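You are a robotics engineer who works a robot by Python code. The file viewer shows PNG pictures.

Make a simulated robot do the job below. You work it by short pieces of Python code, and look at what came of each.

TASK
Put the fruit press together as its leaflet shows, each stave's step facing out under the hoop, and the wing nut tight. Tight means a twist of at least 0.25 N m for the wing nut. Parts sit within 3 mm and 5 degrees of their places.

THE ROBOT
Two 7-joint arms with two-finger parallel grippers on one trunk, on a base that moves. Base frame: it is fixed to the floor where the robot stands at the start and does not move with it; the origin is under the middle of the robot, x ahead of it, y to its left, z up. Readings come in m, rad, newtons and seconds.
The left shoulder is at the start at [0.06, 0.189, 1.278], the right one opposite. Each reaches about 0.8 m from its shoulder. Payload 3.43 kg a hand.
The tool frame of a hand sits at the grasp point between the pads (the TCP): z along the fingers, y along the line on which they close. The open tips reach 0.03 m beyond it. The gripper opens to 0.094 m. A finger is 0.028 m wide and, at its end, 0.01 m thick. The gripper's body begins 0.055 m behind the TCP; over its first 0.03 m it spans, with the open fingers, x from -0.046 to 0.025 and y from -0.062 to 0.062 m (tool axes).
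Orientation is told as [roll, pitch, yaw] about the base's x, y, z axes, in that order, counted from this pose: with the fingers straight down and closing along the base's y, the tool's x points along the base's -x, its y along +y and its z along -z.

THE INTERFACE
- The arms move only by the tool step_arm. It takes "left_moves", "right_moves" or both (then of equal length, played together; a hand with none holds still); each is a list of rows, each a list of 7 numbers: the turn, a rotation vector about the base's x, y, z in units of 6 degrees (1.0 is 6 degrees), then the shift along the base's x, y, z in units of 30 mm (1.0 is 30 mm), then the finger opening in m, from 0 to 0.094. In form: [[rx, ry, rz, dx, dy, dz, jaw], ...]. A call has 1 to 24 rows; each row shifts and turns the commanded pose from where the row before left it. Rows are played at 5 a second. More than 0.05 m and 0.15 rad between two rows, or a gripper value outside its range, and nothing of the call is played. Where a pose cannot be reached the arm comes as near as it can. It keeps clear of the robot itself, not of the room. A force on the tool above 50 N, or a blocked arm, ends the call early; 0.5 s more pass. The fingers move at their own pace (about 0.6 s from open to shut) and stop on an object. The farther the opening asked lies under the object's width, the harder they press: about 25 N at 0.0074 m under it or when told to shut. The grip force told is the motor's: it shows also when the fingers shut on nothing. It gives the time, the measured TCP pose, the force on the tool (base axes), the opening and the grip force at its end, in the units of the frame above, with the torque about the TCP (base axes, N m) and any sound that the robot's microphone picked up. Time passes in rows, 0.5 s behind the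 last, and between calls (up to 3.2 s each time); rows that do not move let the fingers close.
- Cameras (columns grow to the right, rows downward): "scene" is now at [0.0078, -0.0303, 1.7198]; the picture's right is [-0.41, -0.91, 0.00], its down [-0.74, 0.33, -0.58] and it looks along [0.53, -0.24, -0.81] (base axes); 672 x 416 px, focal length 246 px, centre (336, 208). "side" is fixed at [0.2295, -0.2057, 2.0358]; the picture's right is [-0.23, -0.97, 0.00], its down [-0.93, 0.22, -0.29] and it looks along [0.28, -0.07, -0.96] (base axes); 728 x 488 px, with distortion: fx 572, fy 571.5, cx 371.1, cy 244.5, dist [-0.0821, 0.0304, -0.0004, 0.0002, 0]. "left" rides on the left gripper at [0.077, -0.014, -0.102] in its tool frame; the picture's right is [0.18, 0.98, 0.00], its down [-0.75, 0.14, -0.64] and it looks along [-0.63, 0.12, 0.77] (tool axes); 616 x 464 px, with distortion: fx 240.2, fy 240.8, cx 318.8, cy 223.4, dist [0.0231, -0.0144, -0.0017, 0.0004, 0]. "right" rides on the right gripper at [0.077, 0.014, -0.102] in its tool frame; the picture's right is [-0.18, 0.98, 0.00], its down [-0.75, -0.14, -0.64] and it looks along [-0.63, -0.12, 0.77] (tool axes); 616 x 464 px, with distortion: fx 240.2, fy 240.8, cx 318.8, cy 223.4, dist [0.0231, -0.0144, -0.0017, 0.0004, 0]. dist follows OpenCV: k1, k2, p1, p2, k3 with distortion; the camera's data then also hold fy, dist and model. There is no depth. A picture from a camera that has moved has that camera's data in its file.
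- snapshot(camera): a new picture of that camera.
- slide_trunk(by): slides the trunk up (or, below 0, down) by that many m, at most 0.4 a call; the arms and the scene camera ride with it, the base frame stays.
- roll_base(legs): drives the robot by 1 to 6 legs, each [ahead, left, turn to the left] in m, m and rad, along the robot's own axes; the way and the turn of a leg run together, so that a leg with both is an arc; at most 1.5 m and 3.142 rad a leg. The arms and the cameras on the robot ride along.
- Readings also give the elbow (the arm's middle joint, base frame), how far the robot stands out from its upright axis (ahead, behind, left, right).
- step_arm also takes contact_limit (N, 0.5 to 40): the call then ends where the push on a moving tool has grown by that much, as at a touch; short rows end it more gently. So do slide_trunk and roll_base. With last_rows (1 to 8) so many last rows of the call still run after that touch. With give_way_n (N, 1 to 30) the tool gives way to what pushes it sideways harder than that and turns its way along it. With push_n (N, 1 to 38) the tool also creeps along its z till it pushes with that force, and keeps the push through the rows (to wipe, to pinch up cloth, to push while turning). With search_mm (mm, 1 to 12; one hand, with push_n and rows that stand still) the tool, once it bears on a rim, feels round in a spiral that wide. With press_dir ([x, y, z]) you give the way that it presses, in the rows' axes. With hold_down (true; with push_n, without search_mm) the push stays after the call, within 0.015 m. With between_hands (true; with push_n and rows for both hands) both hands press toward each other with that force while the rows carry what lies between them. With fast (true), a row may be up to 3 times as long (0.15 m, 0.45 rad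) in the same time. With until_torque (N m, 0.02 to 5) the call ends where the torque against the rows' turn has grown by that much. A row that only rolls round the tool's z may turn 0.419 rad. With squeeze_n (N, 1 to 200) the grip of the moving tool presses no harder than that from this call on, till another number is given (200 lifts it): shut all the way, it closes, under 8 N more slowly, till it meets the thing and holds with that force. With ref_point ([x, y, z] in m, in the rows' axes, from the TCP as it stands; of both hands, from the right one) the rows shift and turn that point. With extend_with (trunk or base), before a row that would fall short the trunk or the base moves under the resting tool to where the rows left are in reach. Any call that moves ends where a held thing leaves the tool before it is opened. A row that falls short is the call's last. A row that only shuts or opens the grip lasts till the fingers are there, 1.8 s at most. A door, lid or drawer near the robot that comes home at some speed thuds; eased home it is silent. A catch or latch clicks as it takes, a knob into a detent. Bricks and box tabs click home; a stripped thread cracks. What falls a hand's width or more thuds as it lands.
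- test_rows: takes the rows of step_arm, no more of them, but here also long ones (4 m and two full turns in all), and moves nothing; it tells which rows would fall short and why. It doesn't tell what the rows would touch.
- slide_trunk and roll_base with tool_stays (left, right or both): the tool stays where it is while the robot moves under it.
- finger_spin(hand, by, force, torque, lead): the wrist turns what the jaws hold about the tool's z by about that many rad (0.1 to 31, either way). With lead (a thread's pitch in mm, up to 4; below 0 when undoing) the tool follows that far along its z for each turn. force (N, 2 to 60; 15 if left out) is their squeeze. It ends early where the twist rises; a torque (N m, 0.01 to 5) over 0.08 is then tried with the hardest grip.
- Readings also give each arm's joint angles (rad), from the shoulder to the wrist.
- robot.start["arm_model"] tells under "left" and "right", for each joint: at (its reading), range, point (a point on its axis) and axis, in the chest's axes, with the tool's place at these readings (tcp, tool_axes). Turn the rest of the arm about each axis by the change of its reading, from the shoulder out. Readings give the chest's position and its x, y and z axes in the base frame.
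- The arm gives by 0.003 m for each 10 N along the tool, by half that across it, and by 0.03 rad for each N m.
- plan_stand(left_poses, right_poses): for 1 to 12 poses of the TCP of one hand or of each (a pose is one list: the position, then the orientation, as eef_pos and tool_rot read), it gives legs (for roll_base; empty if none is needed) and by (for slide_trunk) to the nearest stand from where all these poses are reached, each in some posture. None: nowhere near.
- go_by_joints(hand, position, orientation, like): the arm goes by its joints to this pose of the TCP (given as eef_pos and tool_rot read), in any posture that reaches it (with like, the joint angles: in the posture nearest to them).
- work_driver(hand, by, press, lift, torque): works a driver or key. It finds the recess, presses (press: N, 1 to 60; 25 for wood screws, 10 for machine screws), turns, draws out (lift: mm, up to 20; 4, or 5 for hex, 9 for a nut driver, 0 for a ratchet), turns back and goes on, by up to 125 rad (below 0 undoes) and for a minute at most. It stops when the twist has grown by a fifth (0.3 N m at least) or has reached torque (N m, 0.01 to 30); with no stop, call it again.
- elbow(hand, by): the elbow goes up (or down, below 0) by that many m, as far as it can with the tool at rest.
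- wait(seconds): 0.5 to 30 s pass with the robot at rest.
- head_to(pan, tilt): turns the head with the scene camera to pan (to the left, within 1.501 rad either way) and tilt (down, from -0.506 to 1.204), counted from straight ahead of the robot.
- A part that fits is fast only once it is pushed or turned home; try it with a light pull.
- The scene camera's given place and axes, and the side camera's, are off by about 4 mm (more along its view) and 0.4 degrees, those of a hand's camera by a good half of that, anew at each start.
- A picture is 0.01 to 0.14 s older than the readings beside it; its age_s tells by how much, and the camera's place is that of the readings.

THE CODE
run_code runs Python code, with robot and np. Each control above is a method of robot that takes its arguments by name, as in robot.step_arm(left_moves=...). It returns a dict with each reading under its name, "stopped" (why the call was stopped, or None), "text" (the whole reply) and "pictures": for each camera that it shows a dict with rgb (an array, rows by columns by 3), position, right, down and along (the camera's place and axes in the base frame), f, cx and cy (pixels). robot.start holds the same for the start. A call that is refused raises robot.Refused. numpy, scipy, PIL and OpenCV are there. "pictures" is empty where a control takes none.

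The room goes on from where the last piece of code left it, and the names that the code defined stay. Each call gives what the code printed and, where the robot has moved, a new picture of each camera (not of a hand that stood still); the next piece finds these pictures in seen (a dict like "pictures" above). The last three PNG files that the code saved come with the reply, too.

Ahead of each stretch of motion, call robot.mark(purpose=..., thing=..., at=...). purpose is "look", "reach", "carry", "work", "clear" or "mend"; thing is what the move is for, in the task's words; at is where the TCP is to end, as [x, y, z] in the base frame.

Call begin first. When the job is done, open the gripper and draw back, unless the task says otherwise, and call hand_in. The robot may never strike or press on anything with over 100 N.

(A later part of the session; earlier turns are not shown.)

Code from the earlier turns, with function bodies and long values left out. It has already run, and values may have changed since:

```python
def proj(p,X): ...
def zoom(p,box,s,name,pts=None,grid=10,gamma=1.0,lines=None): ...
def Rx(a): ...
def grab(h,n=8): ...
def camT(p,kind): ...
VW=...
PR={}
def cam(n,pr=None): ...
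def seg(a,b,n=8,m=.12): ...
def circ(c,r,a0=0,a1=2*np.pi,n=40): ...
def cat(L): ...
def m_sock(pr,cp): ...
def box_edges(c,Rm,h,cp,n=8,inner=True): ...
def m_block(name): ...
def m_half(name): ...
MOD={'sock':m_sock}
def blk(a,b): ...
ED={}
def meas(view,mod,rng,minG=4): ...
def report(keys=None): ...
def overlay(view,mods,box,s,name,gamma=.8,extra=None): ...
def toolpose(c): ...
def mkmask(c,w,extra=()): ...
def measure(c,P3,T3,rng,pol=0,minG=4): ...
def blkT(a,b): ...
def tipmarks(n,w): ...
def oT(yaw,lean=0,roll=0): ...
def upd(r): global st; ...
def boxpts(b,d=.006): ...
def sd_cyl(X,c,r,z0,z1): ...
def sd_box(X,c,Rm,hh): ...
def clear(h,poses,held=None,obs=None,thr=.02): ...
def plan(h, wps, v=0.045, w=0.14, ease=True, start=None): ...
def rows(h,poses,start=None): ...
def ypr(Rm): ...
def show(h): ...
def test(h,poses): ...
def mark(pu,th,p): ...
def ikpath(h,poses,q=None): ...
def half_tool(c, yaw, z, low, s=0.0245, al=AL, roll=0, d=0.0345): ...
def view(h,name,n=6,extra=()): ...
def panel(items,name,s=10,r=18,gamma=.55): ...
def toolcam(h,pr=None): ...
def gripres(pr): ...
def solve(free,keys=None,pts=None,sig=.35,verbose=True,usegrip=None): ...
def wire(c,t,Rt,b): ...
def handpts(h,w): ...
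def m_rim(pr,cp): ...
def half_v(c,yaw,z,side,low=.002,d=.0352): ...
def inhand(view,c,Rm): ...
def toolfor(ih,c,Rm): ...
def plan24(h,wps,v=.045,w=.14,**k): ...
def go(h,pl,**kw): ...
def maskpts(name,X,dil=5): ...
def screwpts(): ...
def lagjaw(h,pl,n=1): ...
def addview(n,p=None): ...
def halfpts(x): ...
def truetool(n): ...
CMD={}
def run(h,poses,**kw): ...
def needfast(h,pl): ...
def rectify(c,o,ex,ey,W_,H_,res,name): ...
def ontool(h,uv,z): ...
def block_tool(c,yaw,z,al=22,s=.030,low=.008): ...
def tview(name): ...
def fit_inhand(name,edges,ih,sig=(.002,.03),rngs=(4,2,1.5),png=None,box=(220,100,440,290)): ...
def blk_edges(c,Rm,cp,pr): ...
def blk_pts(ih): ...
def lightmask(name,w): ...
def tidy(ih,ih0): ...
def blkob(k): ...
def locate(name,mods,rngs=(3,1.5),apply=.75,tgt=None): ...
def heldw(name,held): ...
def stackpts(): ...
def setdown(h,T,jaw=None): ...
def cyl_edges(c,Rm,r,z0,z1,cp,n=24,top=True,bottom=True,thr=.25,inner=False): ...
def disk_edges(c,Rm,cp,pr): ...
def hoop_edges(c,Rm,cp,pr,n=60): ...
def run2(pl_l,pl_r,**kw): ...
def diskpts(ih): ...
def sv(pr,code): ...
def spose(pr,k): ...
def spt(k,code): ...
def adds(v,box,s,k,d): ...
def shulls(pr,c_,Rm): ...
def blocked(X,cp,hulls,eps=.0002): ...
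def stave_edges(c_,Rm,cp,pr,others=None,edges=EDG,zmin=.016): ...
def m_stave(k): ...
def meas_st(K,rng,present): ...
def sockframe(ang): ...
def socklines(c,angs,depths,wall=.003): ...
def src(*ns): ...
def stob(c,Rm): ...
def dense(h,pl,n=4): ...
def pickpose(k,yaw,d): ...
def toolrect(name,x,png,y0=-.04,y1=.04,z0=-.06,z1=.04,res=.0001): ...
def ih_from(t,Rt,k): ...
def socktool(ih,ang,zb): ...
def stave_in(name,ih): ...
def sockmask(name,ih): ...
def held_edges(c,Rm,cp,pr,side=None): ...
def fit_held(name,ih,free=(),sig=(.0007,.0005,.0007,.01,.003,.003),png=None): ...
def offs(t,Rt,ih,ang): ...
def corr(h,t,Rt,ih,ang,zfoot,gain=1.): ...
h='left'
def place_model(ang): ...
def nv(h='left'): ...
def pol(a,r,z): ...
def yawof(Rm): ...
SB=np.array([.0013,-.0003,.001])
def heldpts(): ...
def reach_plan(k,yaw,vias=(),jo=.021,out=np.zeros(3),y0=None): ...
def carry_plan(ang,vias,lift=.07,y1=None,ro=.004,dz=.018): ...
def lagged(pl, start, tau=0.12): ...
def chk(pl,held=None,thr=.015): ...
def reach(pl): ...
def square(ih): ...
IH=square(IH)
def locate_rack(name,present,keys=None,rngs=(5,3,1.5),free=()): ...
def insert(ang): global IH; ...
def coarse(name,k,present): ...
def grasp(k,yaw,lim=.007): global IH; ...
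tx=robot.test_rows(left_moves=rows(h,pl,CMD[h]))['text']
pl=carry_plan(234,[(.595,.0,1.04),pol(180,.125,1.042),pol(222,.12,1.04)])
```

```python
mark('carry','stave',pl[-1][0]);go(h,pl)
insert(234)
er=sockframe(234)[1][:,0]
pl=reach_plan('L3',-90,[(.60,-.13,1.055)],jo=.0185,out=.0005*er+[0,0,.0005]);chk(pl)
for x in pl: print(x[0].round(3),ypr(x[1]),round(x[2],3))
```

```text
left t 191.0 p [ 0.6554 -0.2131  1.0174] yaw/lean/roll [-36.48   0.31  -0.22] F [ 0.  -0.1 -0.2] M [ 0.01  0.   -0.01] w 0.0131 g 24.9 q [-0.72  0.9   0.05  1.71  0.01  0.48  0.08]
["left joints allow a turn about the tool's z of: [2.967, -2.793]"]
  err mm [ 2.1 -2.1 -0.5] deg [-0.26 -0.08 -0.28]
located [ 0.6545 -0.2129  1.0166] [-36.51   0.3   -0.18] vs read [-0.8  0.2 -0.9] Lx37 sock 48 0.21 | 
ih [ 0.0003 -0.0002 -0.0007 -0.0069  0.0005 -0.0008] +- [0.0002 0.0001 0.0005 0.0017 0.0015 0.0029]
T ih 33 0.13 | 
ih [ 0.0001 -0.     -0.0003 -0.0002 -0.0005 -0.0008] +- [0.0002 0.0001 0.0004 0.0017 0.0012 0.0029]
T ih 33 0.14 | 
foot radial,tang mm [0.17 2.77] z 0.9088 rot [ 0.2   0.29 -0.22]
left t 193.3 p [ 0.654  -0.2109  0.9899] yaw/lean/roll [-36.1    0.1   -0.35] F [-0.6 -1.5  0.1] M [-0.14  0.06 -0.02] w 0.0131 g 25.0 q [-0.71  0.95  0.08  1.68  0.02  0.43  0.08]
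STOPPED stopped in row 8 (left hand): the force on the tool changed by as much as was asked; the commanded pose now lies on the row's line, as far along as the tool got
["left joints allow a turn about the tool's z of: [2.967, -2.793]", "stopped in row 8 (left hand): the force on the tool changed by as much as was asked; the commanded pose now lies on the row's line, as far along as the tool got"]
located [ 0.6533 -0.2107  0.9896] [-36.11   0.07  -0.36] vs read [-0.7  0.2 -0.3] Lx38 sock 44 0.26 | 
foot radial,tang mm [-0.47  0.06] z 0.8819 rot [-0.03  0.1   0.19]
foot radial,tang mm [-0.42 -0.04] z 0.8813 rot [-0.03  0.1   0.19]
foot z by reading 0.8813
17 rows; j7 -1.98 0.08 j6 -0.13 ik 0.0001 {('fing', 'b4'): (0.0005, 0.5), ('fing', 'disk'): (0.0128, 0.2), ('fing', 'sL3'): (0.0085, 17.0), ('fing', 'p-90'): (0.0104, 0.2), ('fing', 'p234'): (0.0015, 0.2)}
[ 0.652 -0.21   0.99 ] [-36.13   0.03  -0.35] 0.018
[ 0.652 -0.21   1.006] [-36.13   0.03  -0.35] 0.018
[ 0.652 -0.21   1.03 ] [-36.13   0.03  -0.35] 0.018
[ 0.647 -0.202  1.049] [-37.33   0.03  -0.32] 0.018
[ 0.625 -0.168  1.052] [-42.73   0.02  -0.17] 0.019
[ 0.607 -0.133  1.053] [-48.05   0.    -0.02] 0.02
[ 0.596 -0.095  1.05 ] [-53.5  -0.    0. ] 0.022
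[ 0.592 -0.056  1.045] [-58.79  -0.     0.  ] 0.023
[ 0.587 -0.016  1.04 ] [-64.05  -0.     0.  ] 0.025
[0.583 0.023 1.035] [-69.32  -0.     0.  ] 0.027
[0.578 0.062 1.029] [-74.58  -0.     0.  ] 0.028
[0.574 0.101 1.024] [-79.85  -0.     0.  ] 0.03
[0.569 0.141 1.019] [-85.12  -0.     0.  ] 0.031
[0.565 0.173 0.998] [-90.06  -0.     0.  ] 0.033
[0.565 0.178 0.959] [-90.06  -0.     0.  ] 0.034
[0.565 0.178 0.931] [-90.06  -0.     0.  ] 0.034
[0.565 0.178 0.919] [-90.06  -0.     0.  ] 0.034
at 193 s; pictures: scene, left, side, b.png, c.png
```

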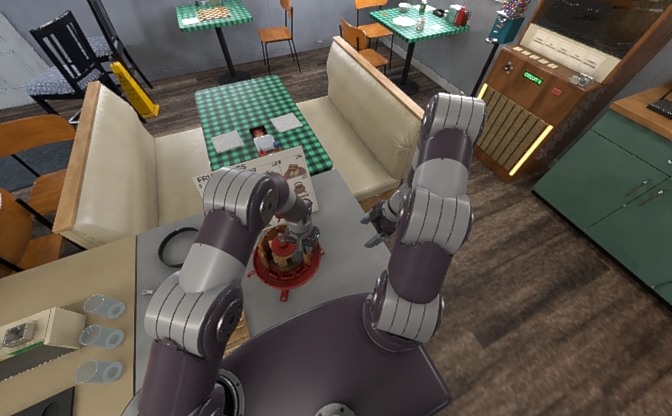

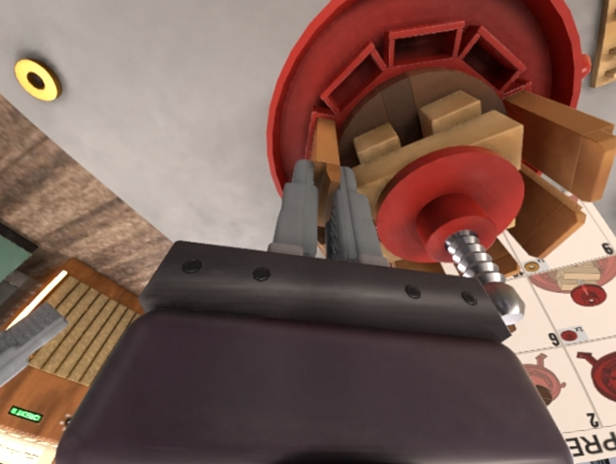

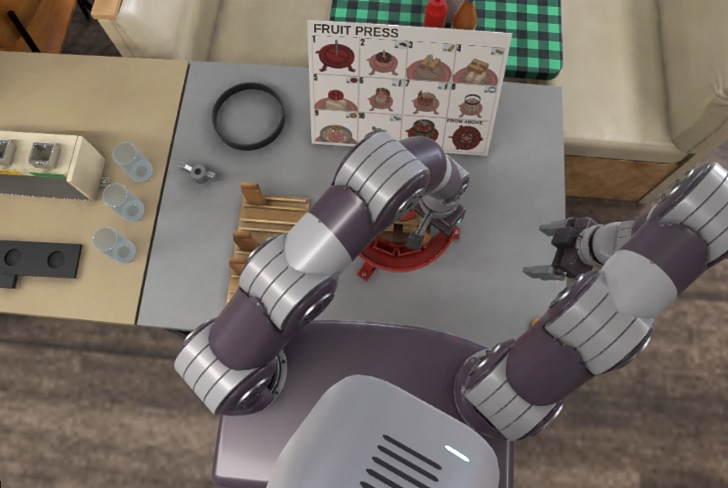

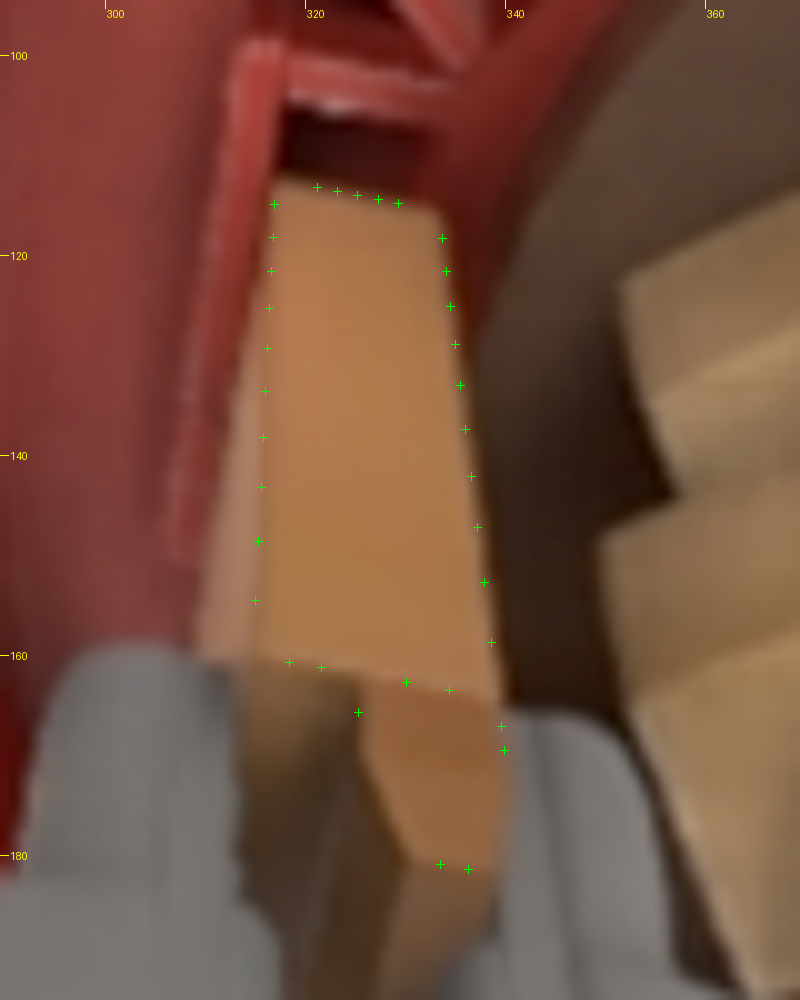

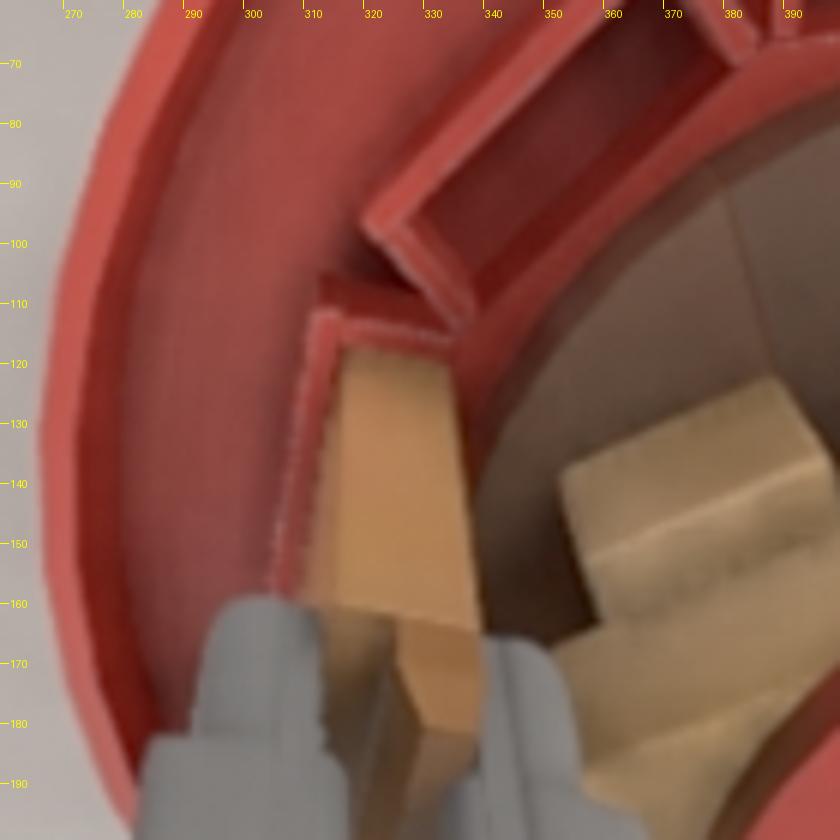

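```python
pl=reach_plan('L3',-90,[(.60,-.13,1.055)],jo=.018,out=.0011*er+[0,0,.0007]);chk(pl)
reach(pl)
grasp('L3',-90)
pl=carry_plan(198,[(.567,.07,1.035),pol(187,.13,1.04)]);chk(pl,heldpts(),thr=.025)
for x in pl: print(x[0].round(3),ypr(x[1]),round(x[2],3))
```

```text
17 rows; j7 -1.98 0.08 j6 -0.13 ik 0.0001 {('fing', 'b4'): (0.0009, 0.2), ('fing', 'disk'): (0.013, 0.2), ('fing', 'sL3'): (0.0085, 17.0), ('fing', 'p-90'): (0.0104, 0.2), ('fing', 'p234'): (0.0013, 0.2)}
left t 194.1 p [ 0.652  -0.2112  0.9907] yaw/lean/roll [-36.     0.06  -0.26] F [ 0.2  0.3 -0.3] M [-0.02  0.    0.02] w 0.0182 g 0.0 q [-0.72  0.95  0.08  1.69  0.02  0.43  0.08]
["left joints allow a turn about the tool's z of: [2.967, -2.793]"]
  err mm [ 0.2 -0.4  0.1] deg [ 0.05 -0.08  0.14]
left t 197.7 p [0.565  0.1761 0.9206] yaw/lean/roll [-89.99   0.07  -0.23] F [ 0.5 -0.2  0.3] M [ 0.03 -0.02 -0.03] w 0.0342 g 0.1 q [ 0.42  0.4   1.14  1.61 -0.56  0.   -1.42]
["left joints allow a turn about the tool's z of: [3.84, -6.283]"]
  err mm [ 0.1 -1.5  1.6] deg [-0.07  0.23  0.07]
coarse [22.8487 -0.0005  0.    ] next far [18.1707 -0.007  -0.004 ]
located [0.5646 0.1749 0.9192] [-90.03   0.09  -0.16] vs read [-0.4 -1.2 -1.3] Lx39 sL3 47 0.19 | 
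shift mm [-0.2  2.6 -0.3]
left t 199.1 p [0.5651 0.1795 0.9202] yaw/lean/roll [-90.03   0.15   0.06] F [0.2 0.1 0.2] M [-0.03  0.02  0.01] w 0.013 g 25.1 q [ 0.43  0.41  1.12  1.62 -0.57 -0.01 -1.43]
['left_mean force: [0.03, -0.07, 0.23]', 'right_mean force: [-0.08, -0.04, 0.15]', "left joints allow a turn about the tool's z of: [3.84, -6.283]"]
  err mm [0.7 1.9 1.2] deg [-0.15 -0.06  0.03]
ih [ 0.0004 -0.0001  0.0004  0.0004 -0.0011 -0.0005] +- [0.0003 0.0001 0.0006 0.0023 0.0014 0.0029]
T ih 27 0.21 | 
ih [-0.0004  0.      0.107 ] [-0.0001 -0.0002  0.1075]
15 rows; j7 -1.43 -0.51 j6 -0.0 ik 0.0 {('fing', 'b4'): (0.0237, 15.0), ('fing', 'disk'): (0.0213, 15.0), ('fing', 'p234'): (0.0132, 15.0), ('held', 'table'): (0.0077, 0.2), ('held', 'tray'): (0.0054, 15.0), ('held', 'rack'): (-0.014, 0.2), ('held', 'halves'): (0.0029, 15.0), ('held', 'b2'): (0.0164, 15.0), ('held', 'b4'): (0.0238, 15.0), ('held', 'p234'): (0.0079, 15.0)}
[0.565 0.179 0.941] [-90.05   0.06   0.02] 0.0
[0.565 0.177 0.976] [-90.05   0.06   0.02] 0.0
[0.565 0.154 1.   ] [-88.68   0.05   0.02] 0.0
[0.566 0.122 1.014] [-86.91   0.03   0.01] 0.0
[0.567 0.09  1.026] [-85.15   0.01   0.  ] 0.0
[0.567 0.056 1.034] [-83.36  -0.     0.  ] 0.0
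[0.568 0.021 1.036] [-81.59  -0.     0.  ] 0.0
[ 0.568 -0.013  1.037] [-79.82  -0.     0.  ] 0.0
[ 0.568 -0.048  1.038] [-78.06  -0.     0.  ] 0.0
[ 0.569 -0.083  1.038] [-76.3  -0.    0. ] 0.0
[ 0.569 -0.118  1.039] [-74.53  -0.     0.  ] 0.0
[ 0.574 -0.152  1.039] [-72.54  -0.     0.  ] 0.0
[ 0.602 -0.169  1.037] [-72.23   0.06   0.01] 0.0
[ 0.622 -0.172  1.028] [-72.23   0.1    0.02] 0.0
[ 0.625 -0.171  1.018] [-72.23   0.1    0.02] 0.0
at 199 s; pictures: scene, left, side, c.png, a.png
```

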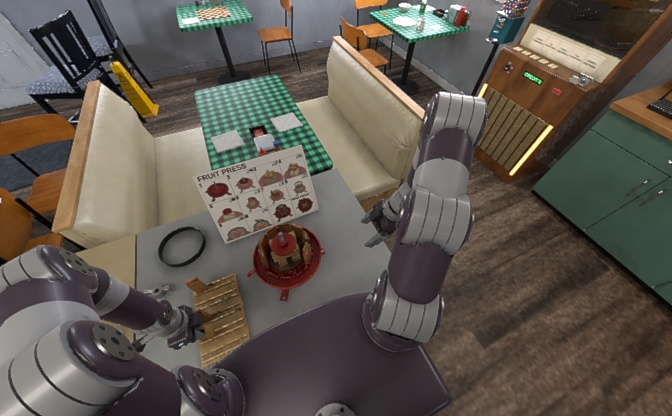

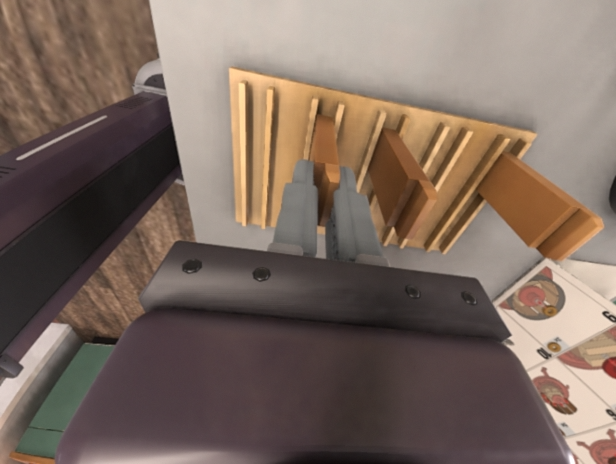

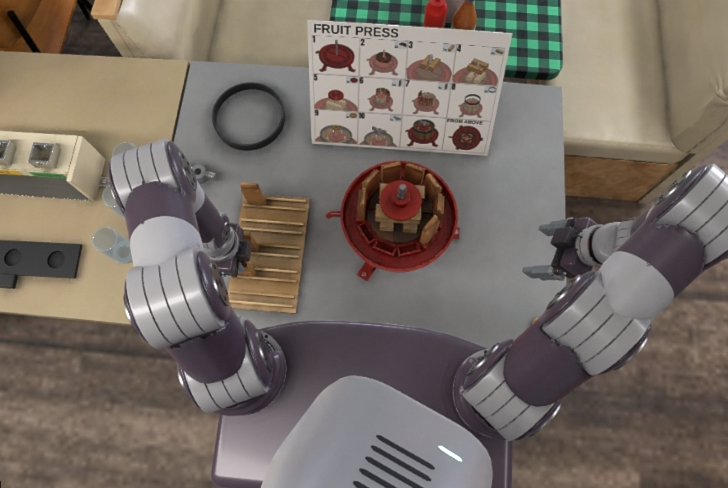

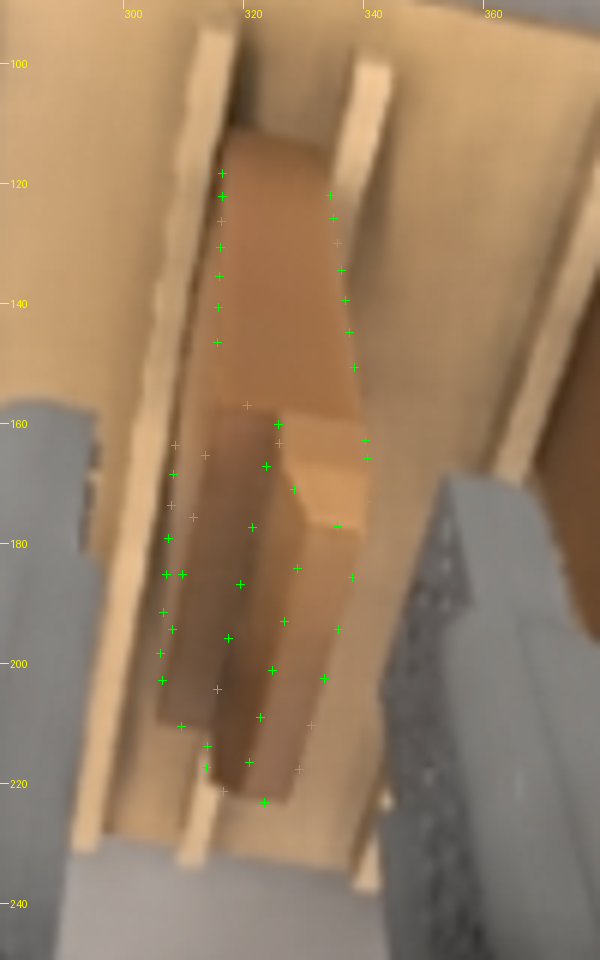

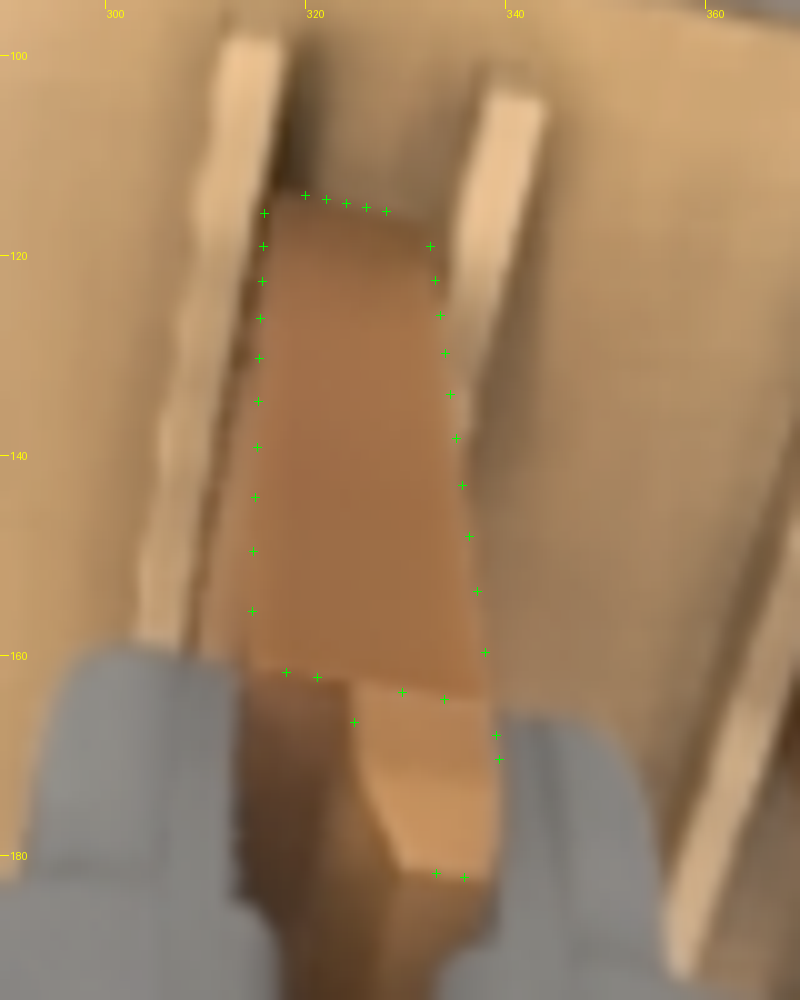

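```python
pl=carry_plan(198,[(.567,.07,1.035),pol(183,.115,1.04)]);chk(pl,heldpts(),thr=.025)
tx=robot.test_rows(left_moves=rows(h,pl,CMD[h]))['text'];print(tx);assert 'every row is in reach' in tx
mark('carry','stave',pl[-1][0]);go(h,pl)
insert(198)
pl=reach_plan('L2',-90,[],out=np.array([0,0,.0007]));chk(pl)
for x in pl: print(x[0].round(3),ypr(x[1]),round(x[2],3))
```

```text
15 rows; j7 -1.43 -0.54 j6 -0.0 ik 0.0 {('fing', 'b4'): (0.0237, 15.0), ('fing', 'disk'): (0.0213, 15.0), ('fing', 'p234'): (0.0132, 15.0), ('held', 'table'): (0.0076, 0.2), ('held', 'tray'): (0.0054, 15.0), ('held', 'rack'): (-0.0138, 0.2), ('held', 'halves'): (0.0029, 15.0), ('held', 'b2'): (0.0164, 15.0), ('held', 'b4'): (0.0238, 15.0), ('held', 'p234'): (0.0079, 15.0)}
every row is in reach
left t 202.6 p [ 0.6253 -0.1691  1.0183] yaw/lean/roll [-72.25   0.12   0.08] F [-0.7  0.3 -0.5] M [-0.   -0.05  0.01] w 0.013 g 24.8 q [-0.68  0.71  0.23  1.84  0.    0.35 -0.57]
["left joints allow a turn about the tool's z of: [2.443, -3.491]"]
  err mm [0.6 1.9 0.4] deg [-0.   -0.06 -0.03]
located [ 0.6255 -0.1694  1.0174] [-72.3   0.1   0.1] vs read [ 0.2 -0.3 -0.9] Lx41 sock 37 0.13 | 
ih [ 0.0002  0.     -0.0003 -0.0114 -0.0002 -0.0007] +- [0.0002 0.0001 0.0005 0.0016 0.0014 0.0029]
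T ih 31 0.08 | 
ih [ 0.0001 -0.     -0.0001 -0.0001 -0.0003 -0.0006] +- [0.0002 0.0001 0.0004 0.0015 0.0011 0.0029]
T ih 31 0.07 | 
foot radial,tang mm [-3.12 -1.13] z 0.9091 rot [ 0.02  0.74 -0.  ]
left t 204.7 p [ 0.6243 -0.1728  0.9928] yaw/lean/roll [-72.23  -0.31  -0.43] F [0.1 0.6 1. ] M [ 0.1  -0.04  0.01] w 0.0129 g 24.7 q [-0.69  0.78  0.25  1.8   0.01  0.32 -0.57]
STOPPED stopped in row 8 (left hand): the force on the tool changed by as much as was asked; the commanded pose now lies on the row's line, as far along as the tool got
["left joints allow a turn about the tool's z of: [2.443, -3.491]", "stopped in row 8 (left hand): the force on the tool changed by as much as was asked; the commanded pose now lies on the row's line, as far along as the tool got"]
located [ 0.6232 -0.1721  0.9915] [-72.21  -0.36  -0.47] vs read [-1.1  0.6 -1.3] Lx42 sock 29 0.15 | 
foot radial,tang mm [ 0.97 -0.05] z 0.8832 rot [-0.43  0.17  0.08]
foot radial,tang mm [0.04 1.18] z 0.8836 rot [-0.43  0.17  0.08]
foot z by reading 0.8836
16 rows; j7 -1.96 -0.58 j6 -0.04 ik 0.0 {('fing', 'b4'): (0.0131, 0.2), ('fing', 'disk'): (0.0145, 0.2), ('fing', 'sL2'): (0.0085, 16.0), ('fing', 'p234'): (0.0108, 0.2), ('fing', 'p198'): (0.0025, 1.0)}
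[ 0.623 -0.172  0.993] [-72.24   0.09  -0.54] 0.021
[ 0.623 -0.172  1.009] [-72.24   0.09  -0.54] 0.021
[ 0.623 -0.172  1.033] [-72.24   0.09  -0.54] 0.021
[ 0.623 -0.162  1.05 ] [-72.7    0.09  -0.53] 0.021
[ 0.623 -0.124  1.046] [-74.72   0.09  -0.47] 0.021
[ 0.623 -0.085  1.042] [-76.69   0.09  -0.41] 0.023
[ 0.622 -0.047  1.038] [-78.65   0.08  -0.35] 0.024
[ 0.622 -0.009  1.034] [-80.62   0.07  -0.29] 0.026
[0.622 0.029 1.03 ] [-82.58   0.06  -0.23] 0.027
[0.622 0.068 1.026] [-84.54   0.05  -0.17] 0.028
[0.621 0.106 1.022] [-86.51   0.03  -0.11] 0.03
[0.621 0.144 1.017] [-88.48   0.02  -0.05] 0.031
[0.621 0.174 0.995] [-90.19  -0.     0.  ] 0.033
[0.621 0.178 0.957] [-90.19  -0.     0.  ] 0.034
[0.621 0.178 0.931] [-90.19  -0.     0.  ] 0.034
[0.621 0.178 0.919] [-90.19  -0.     0.  ] 0.034
at 205 s; pictures: scene, left, side, b.png, c.png
```

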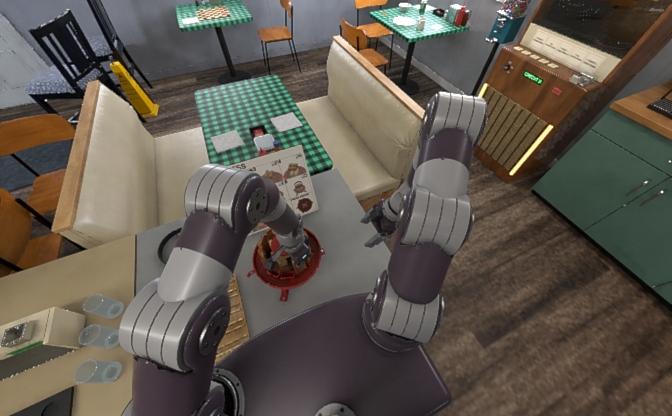

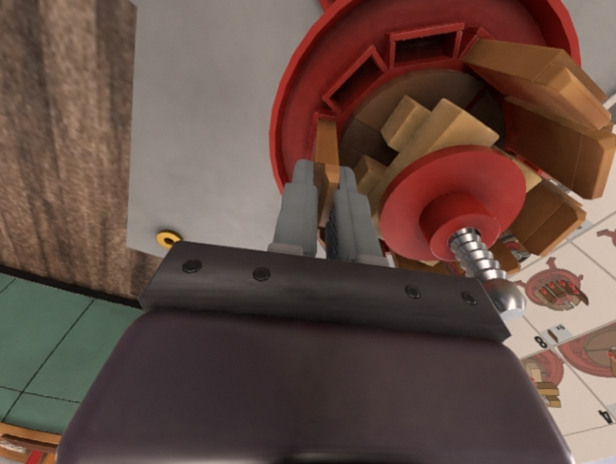

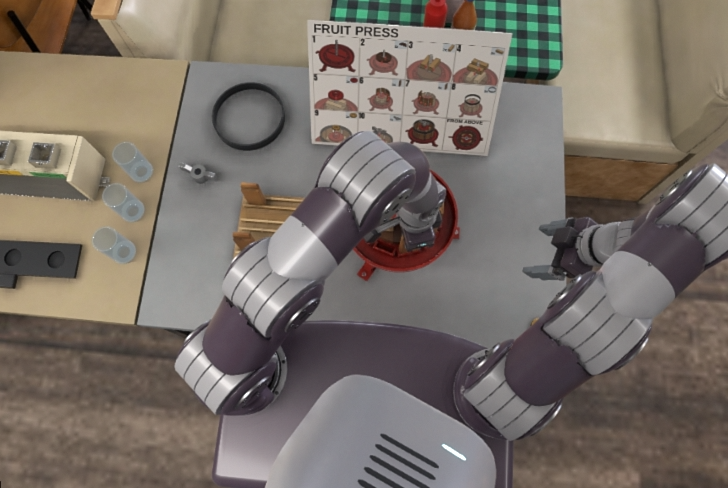

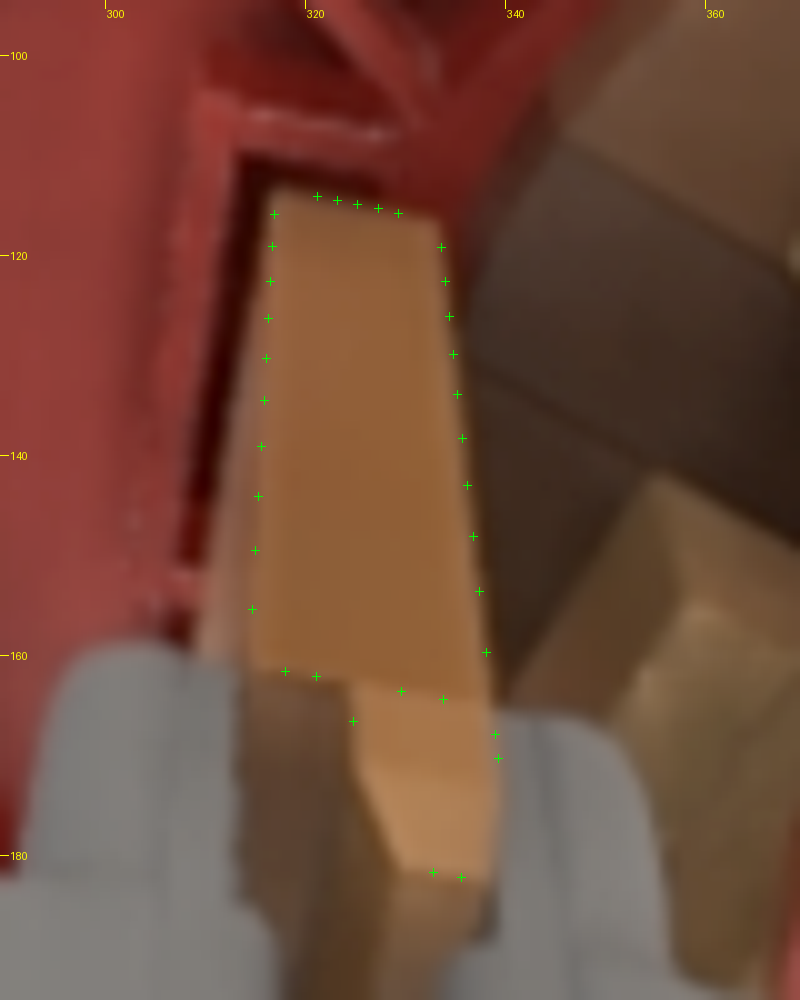

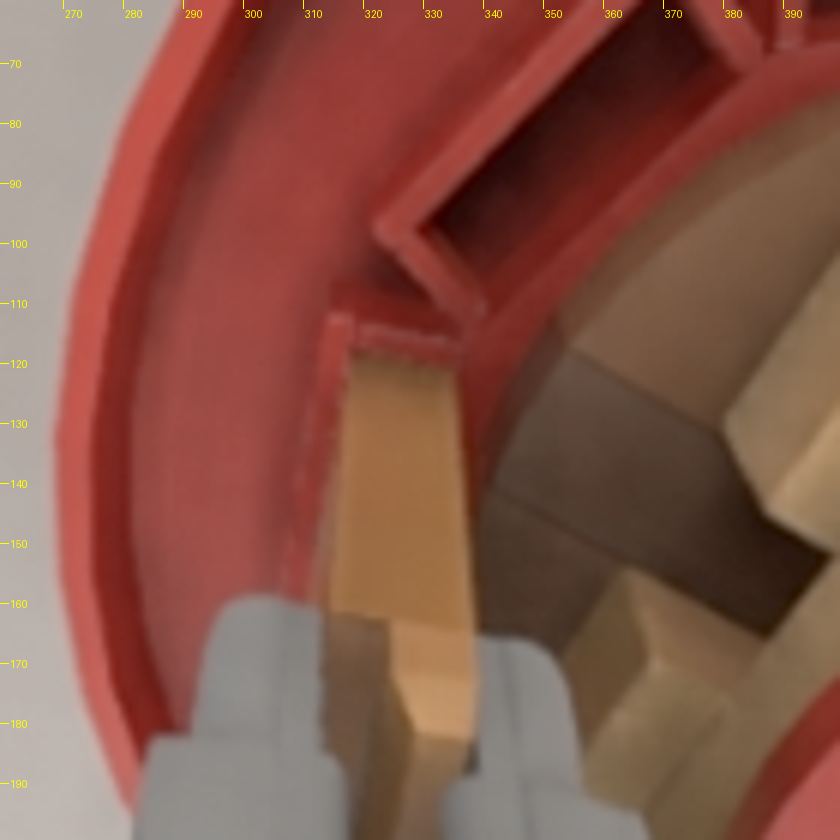

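```python
def carry_plan(ang,vias,lift=.07,y1=None,ro=.004,dz=.018):
    er=sockframe(ang)[1][:,0]
    Tp,TR=socktool(IH,ang,.9095);Tp=Tp+SB+.001*er;p0,R0=CMD[h];y0=yawof(R0);y1=yawof(TR) if y1 is None else y1
    pts=[p0+[0,0,lift]]+[np.array(v) for v in vias]+[Tp+ro*er+[0,0,dz]];L=np.r_[0,np.cumsum(np.linalg.norm(np.diff(pts,axis=0),axis=1))];f=np.clip(L/L[-2],0,1) if len(vias)>1 else L/L[-1]
    w=[(pts[0],R0,0,.03)]+[(q,oT(y0+(y1-y0)*s),0,.035) for q,s in zip(pts[1:-1],f[1:-1])]+[(pts[-1],TR,0,.012),(Tp,TR,0)]
    return plan24(h,w,v=.036,w=.14,start=CMD[h])
reach(pl)
grasp('L2',-90)
pl=carry_plan(162,[(.61,.07,1.035),pol(148,.125,1.04)]);chk(pl,heldpts(),thr=.025)
for x in pl: print(x[0].round(3),ypr(x[1]),round(x[2],3))
```

```text
left t 205.4 p [ 0.6233 -0.1731  0.9931] yaw/lean/roll [-72.28   0.08  -0.69] F [-0.4  0.4 -0.1] M [-0.01 -0.01  0.  ] w 0.0212 g 0.0 q [-0.69  0.78  0.25  1.8   0.03  0.32 -0.6 ]
["left joints allow a turn about the tool's z of: [2.443, -3.491]"]
  err mm [-0.1 -1.2 -0.4] deg [-0.03  0.14 -0.04]
left t 208.9 p [0.6182 0.1788 0.9187] yaw/lean/roll [-90.22  -0.15   0.21] F [-0.6  0.1 -0.4] M [-0.03  0.    0.01] w 0.0343 g 0.1 q [ 0.35  0.83  0.48  1.87  0.   -0.04 -1.92]
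["left joints allow a turn about the tool's z of: [3.84, -6.283]"]
  err mm [-2.5  1.3 -0.3] deg [ 0.15 -0.21 -0.04]
coarse [21.6521 -0.002  -0.002 ] next far [16.0979 -0.006   0.    ]
located [0.617  0.1766 0.9187] [-90.32  -0.19   0.33] vs read [-1.2 -2.2  0. ] Lx43 sL2 47 0.17 | 
shift mm [ 1.7 -1.1  0.2]
left t 210.1 p [0.6218 0.1769 0.9182] yaw/lean/roll [-90.25  -0.27   0.18] F [-0.4  0.7 -1.1] M [ 0.01  0.   -0.04] w 0.013 g 25.2 q [ 0.35  0.83  0.47  1.87  0.02 -0.03 -1.93]
['left_mean force: [0.17, -0.29, 0.16]', 'right_mean force: [-0.01, -0.02, 0.12]', "left joints allow a turn about the tool's z of: [3.84, -6.283]"]
  err mm [ 3.1  1.4 -0.7] deg [ 0.27 -0.18 -0.06]
ih [ 0.0014 -0.0002  0.0003  0.0018  0.0008  0.0003] +- [0.0002 0.0001 0.0005 0.0019 0.0013 0.0029]
T ih 28 0.13 | 
ih [0.0002 0.     0.1064] [ 0.0016 -0.0004  0.1067]
13 rows; j7 -1.97 -1.26 j6 -0.01 ik 0.0 {('fing', 'b4'): (0.0247, 13.0), ('fing', 'disk'): (0.0221, 13.0), ('fing', 'p198'): (0.0113, 13.0), ('held', 'table'): (0.0064, 0.2), ('held', 'tray'): (0.0054, 13.0), ('held', 'rack'): (-0.014, 0.2), ('held', 'halves'): (0.0044, 13.0), ('held', 'b1'): (0.0178, 13.0), ('held', 'p198'): (0.0089, 13.0)}
[0.621 0.177 0.939] [-90.21  -0.11   0.07] 0.0
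[0.621 0.175 0.973] [-90.21  -0.11   0.07] 0.0
[0.619 0.154 0.998] [-91.88  -0.09   0.06] 0.0
[0.615 0.123 1.012] [-94.16  -0.05   0.03] 0.0
[0.612 0.092 1.025] [-96.44  -0.02   0.01] 0.0
[0.609 0.059 1.034] [-98.74  -0.     0.  ] 0.0
[0.605 0.025 1.036] [-101.03   -0.      0.  ] 0.0
[ 0.601 -0.008  1.038] [-103.31   -0.      0.  ] 0.0
[ 0.597 -0.042  1.039] [-105.58   -0.      0.  ] 0.0
[ 0.597 -0.076  1.039] [-108.07   -0.      0.  ] 0.0
[ 0.609 -0.107  1.037] [-108.18   -0.16    0.06] 0.0
[ 0.621 -0.124  1.027] [-108.18   -0.26    0.1 ] 0.0
[ 0.623 -0.124  1.017] [-108.18   -0.26    0.1 ] 0.0
at 210 s; pictures: scene, left, side, c.png, a.png
```

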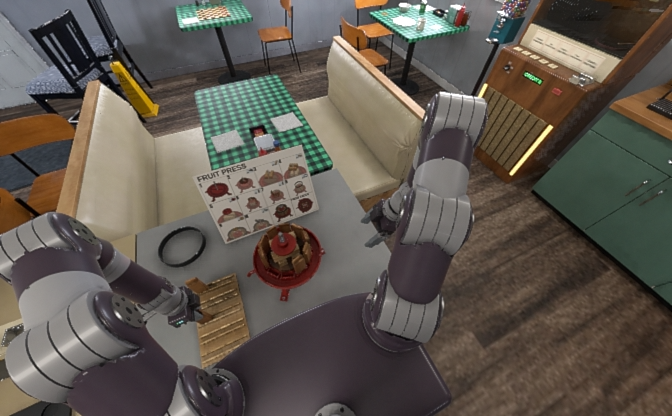

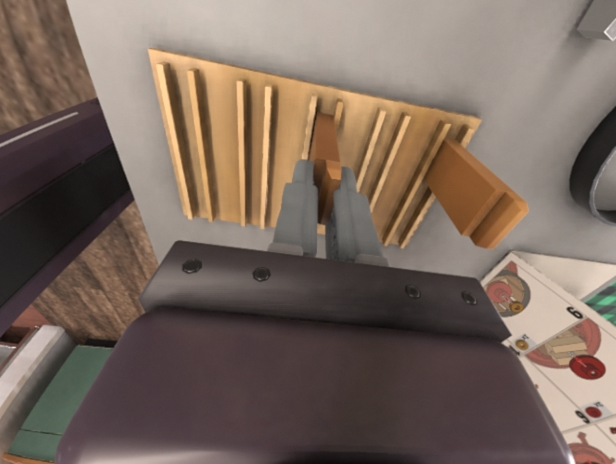

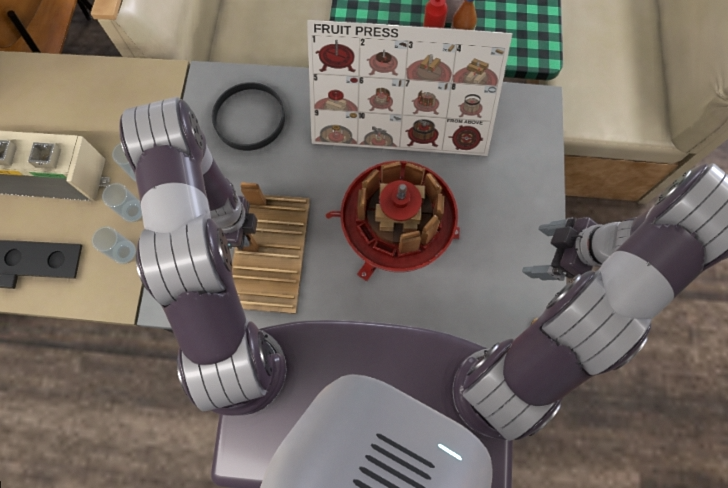

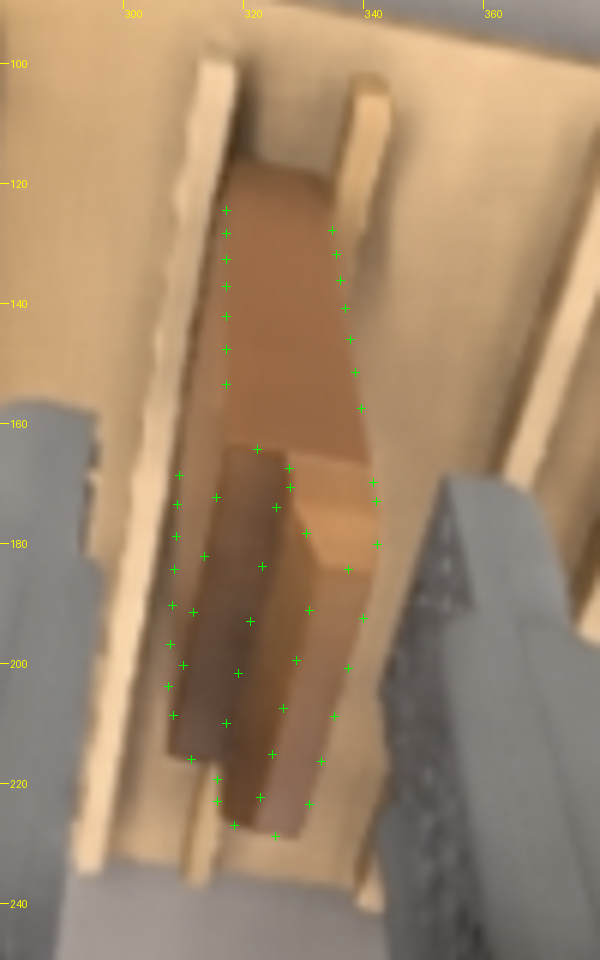

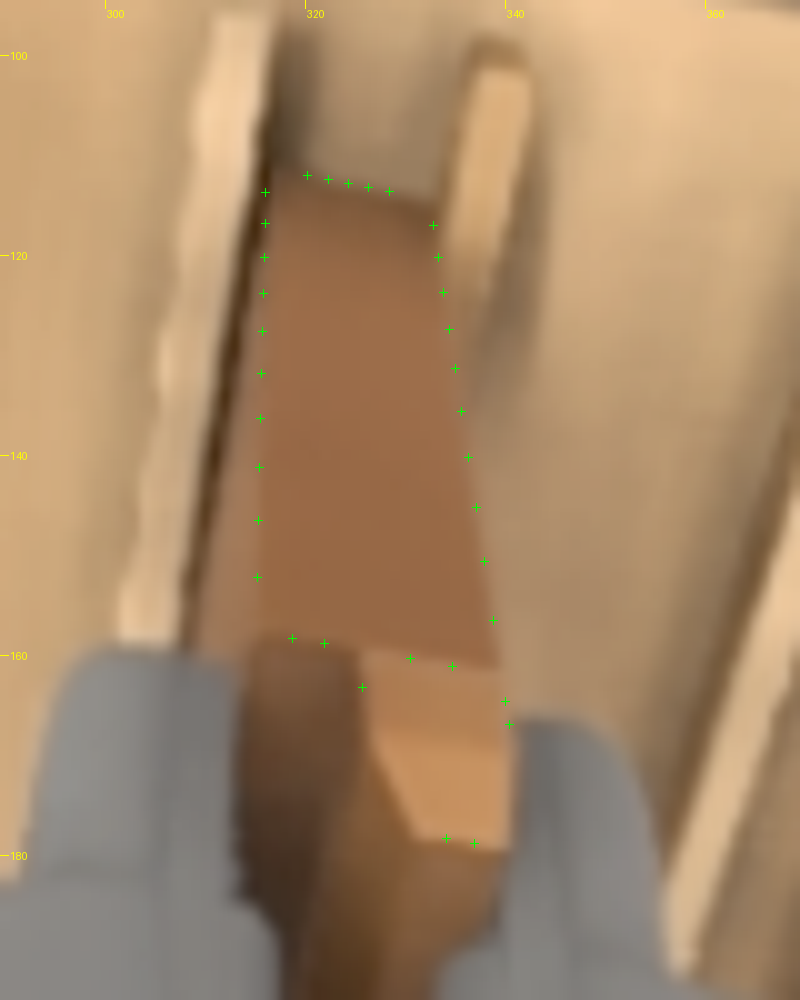

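```python
mark('carry','stave',pl[-1][0]);go(h,pl)
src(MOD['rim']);print(PR['rim'])
n=nv();sockmask(n,IH);t,Rt=locate(n,['sock'],apply=0)
ii=ED[n,'sock'][0];zoom(VW[n],(240,0,540,200),4,'/tmp/a.png',pts=np.r_[proj(cam(n),m_sock(PR,None)[0][ii]),proj(cam(n),MOD['rim'](PR,cam(n)['position'])[0])],gamma=.7)
ih=fit_held(n,IH,sig=(.0007,.0005,.0007,.02,.003,.003),png='/tmp/b.png');offs(t,Rt,ih,162)
```

```text
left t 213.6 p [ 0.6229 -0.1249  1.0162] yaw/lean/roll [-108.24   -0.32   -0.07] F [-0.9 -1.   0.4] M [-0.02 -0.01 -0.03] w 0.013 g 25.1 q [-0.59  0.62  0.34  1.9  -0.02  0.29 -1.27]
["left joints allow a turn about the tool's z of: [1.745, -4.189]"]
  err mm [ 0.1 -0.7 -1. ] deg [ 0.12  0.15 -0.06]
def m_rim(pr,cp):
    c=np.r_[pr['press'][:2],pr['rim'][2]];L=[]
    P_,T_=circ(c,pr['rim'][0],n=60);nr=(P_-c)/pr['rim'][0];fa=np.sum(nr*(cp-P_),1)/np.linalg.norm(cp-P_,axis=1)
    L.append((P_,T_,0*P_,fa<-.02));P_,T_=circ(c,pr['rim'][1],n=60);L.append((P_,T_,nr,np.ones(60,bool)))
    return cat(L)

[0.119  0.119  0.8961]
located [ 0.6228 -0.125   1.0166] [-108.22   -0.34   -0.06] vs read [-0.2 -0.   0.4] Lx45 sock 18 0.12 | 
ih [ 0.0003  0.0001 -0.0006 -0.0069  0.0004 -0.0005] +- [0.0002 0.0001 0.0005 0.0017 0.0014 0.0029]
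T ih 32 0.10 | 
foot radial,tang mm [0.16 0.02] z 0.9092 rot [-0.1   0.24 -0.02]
at 214 s; pictures: scene, left, side, a.png, b.png
```

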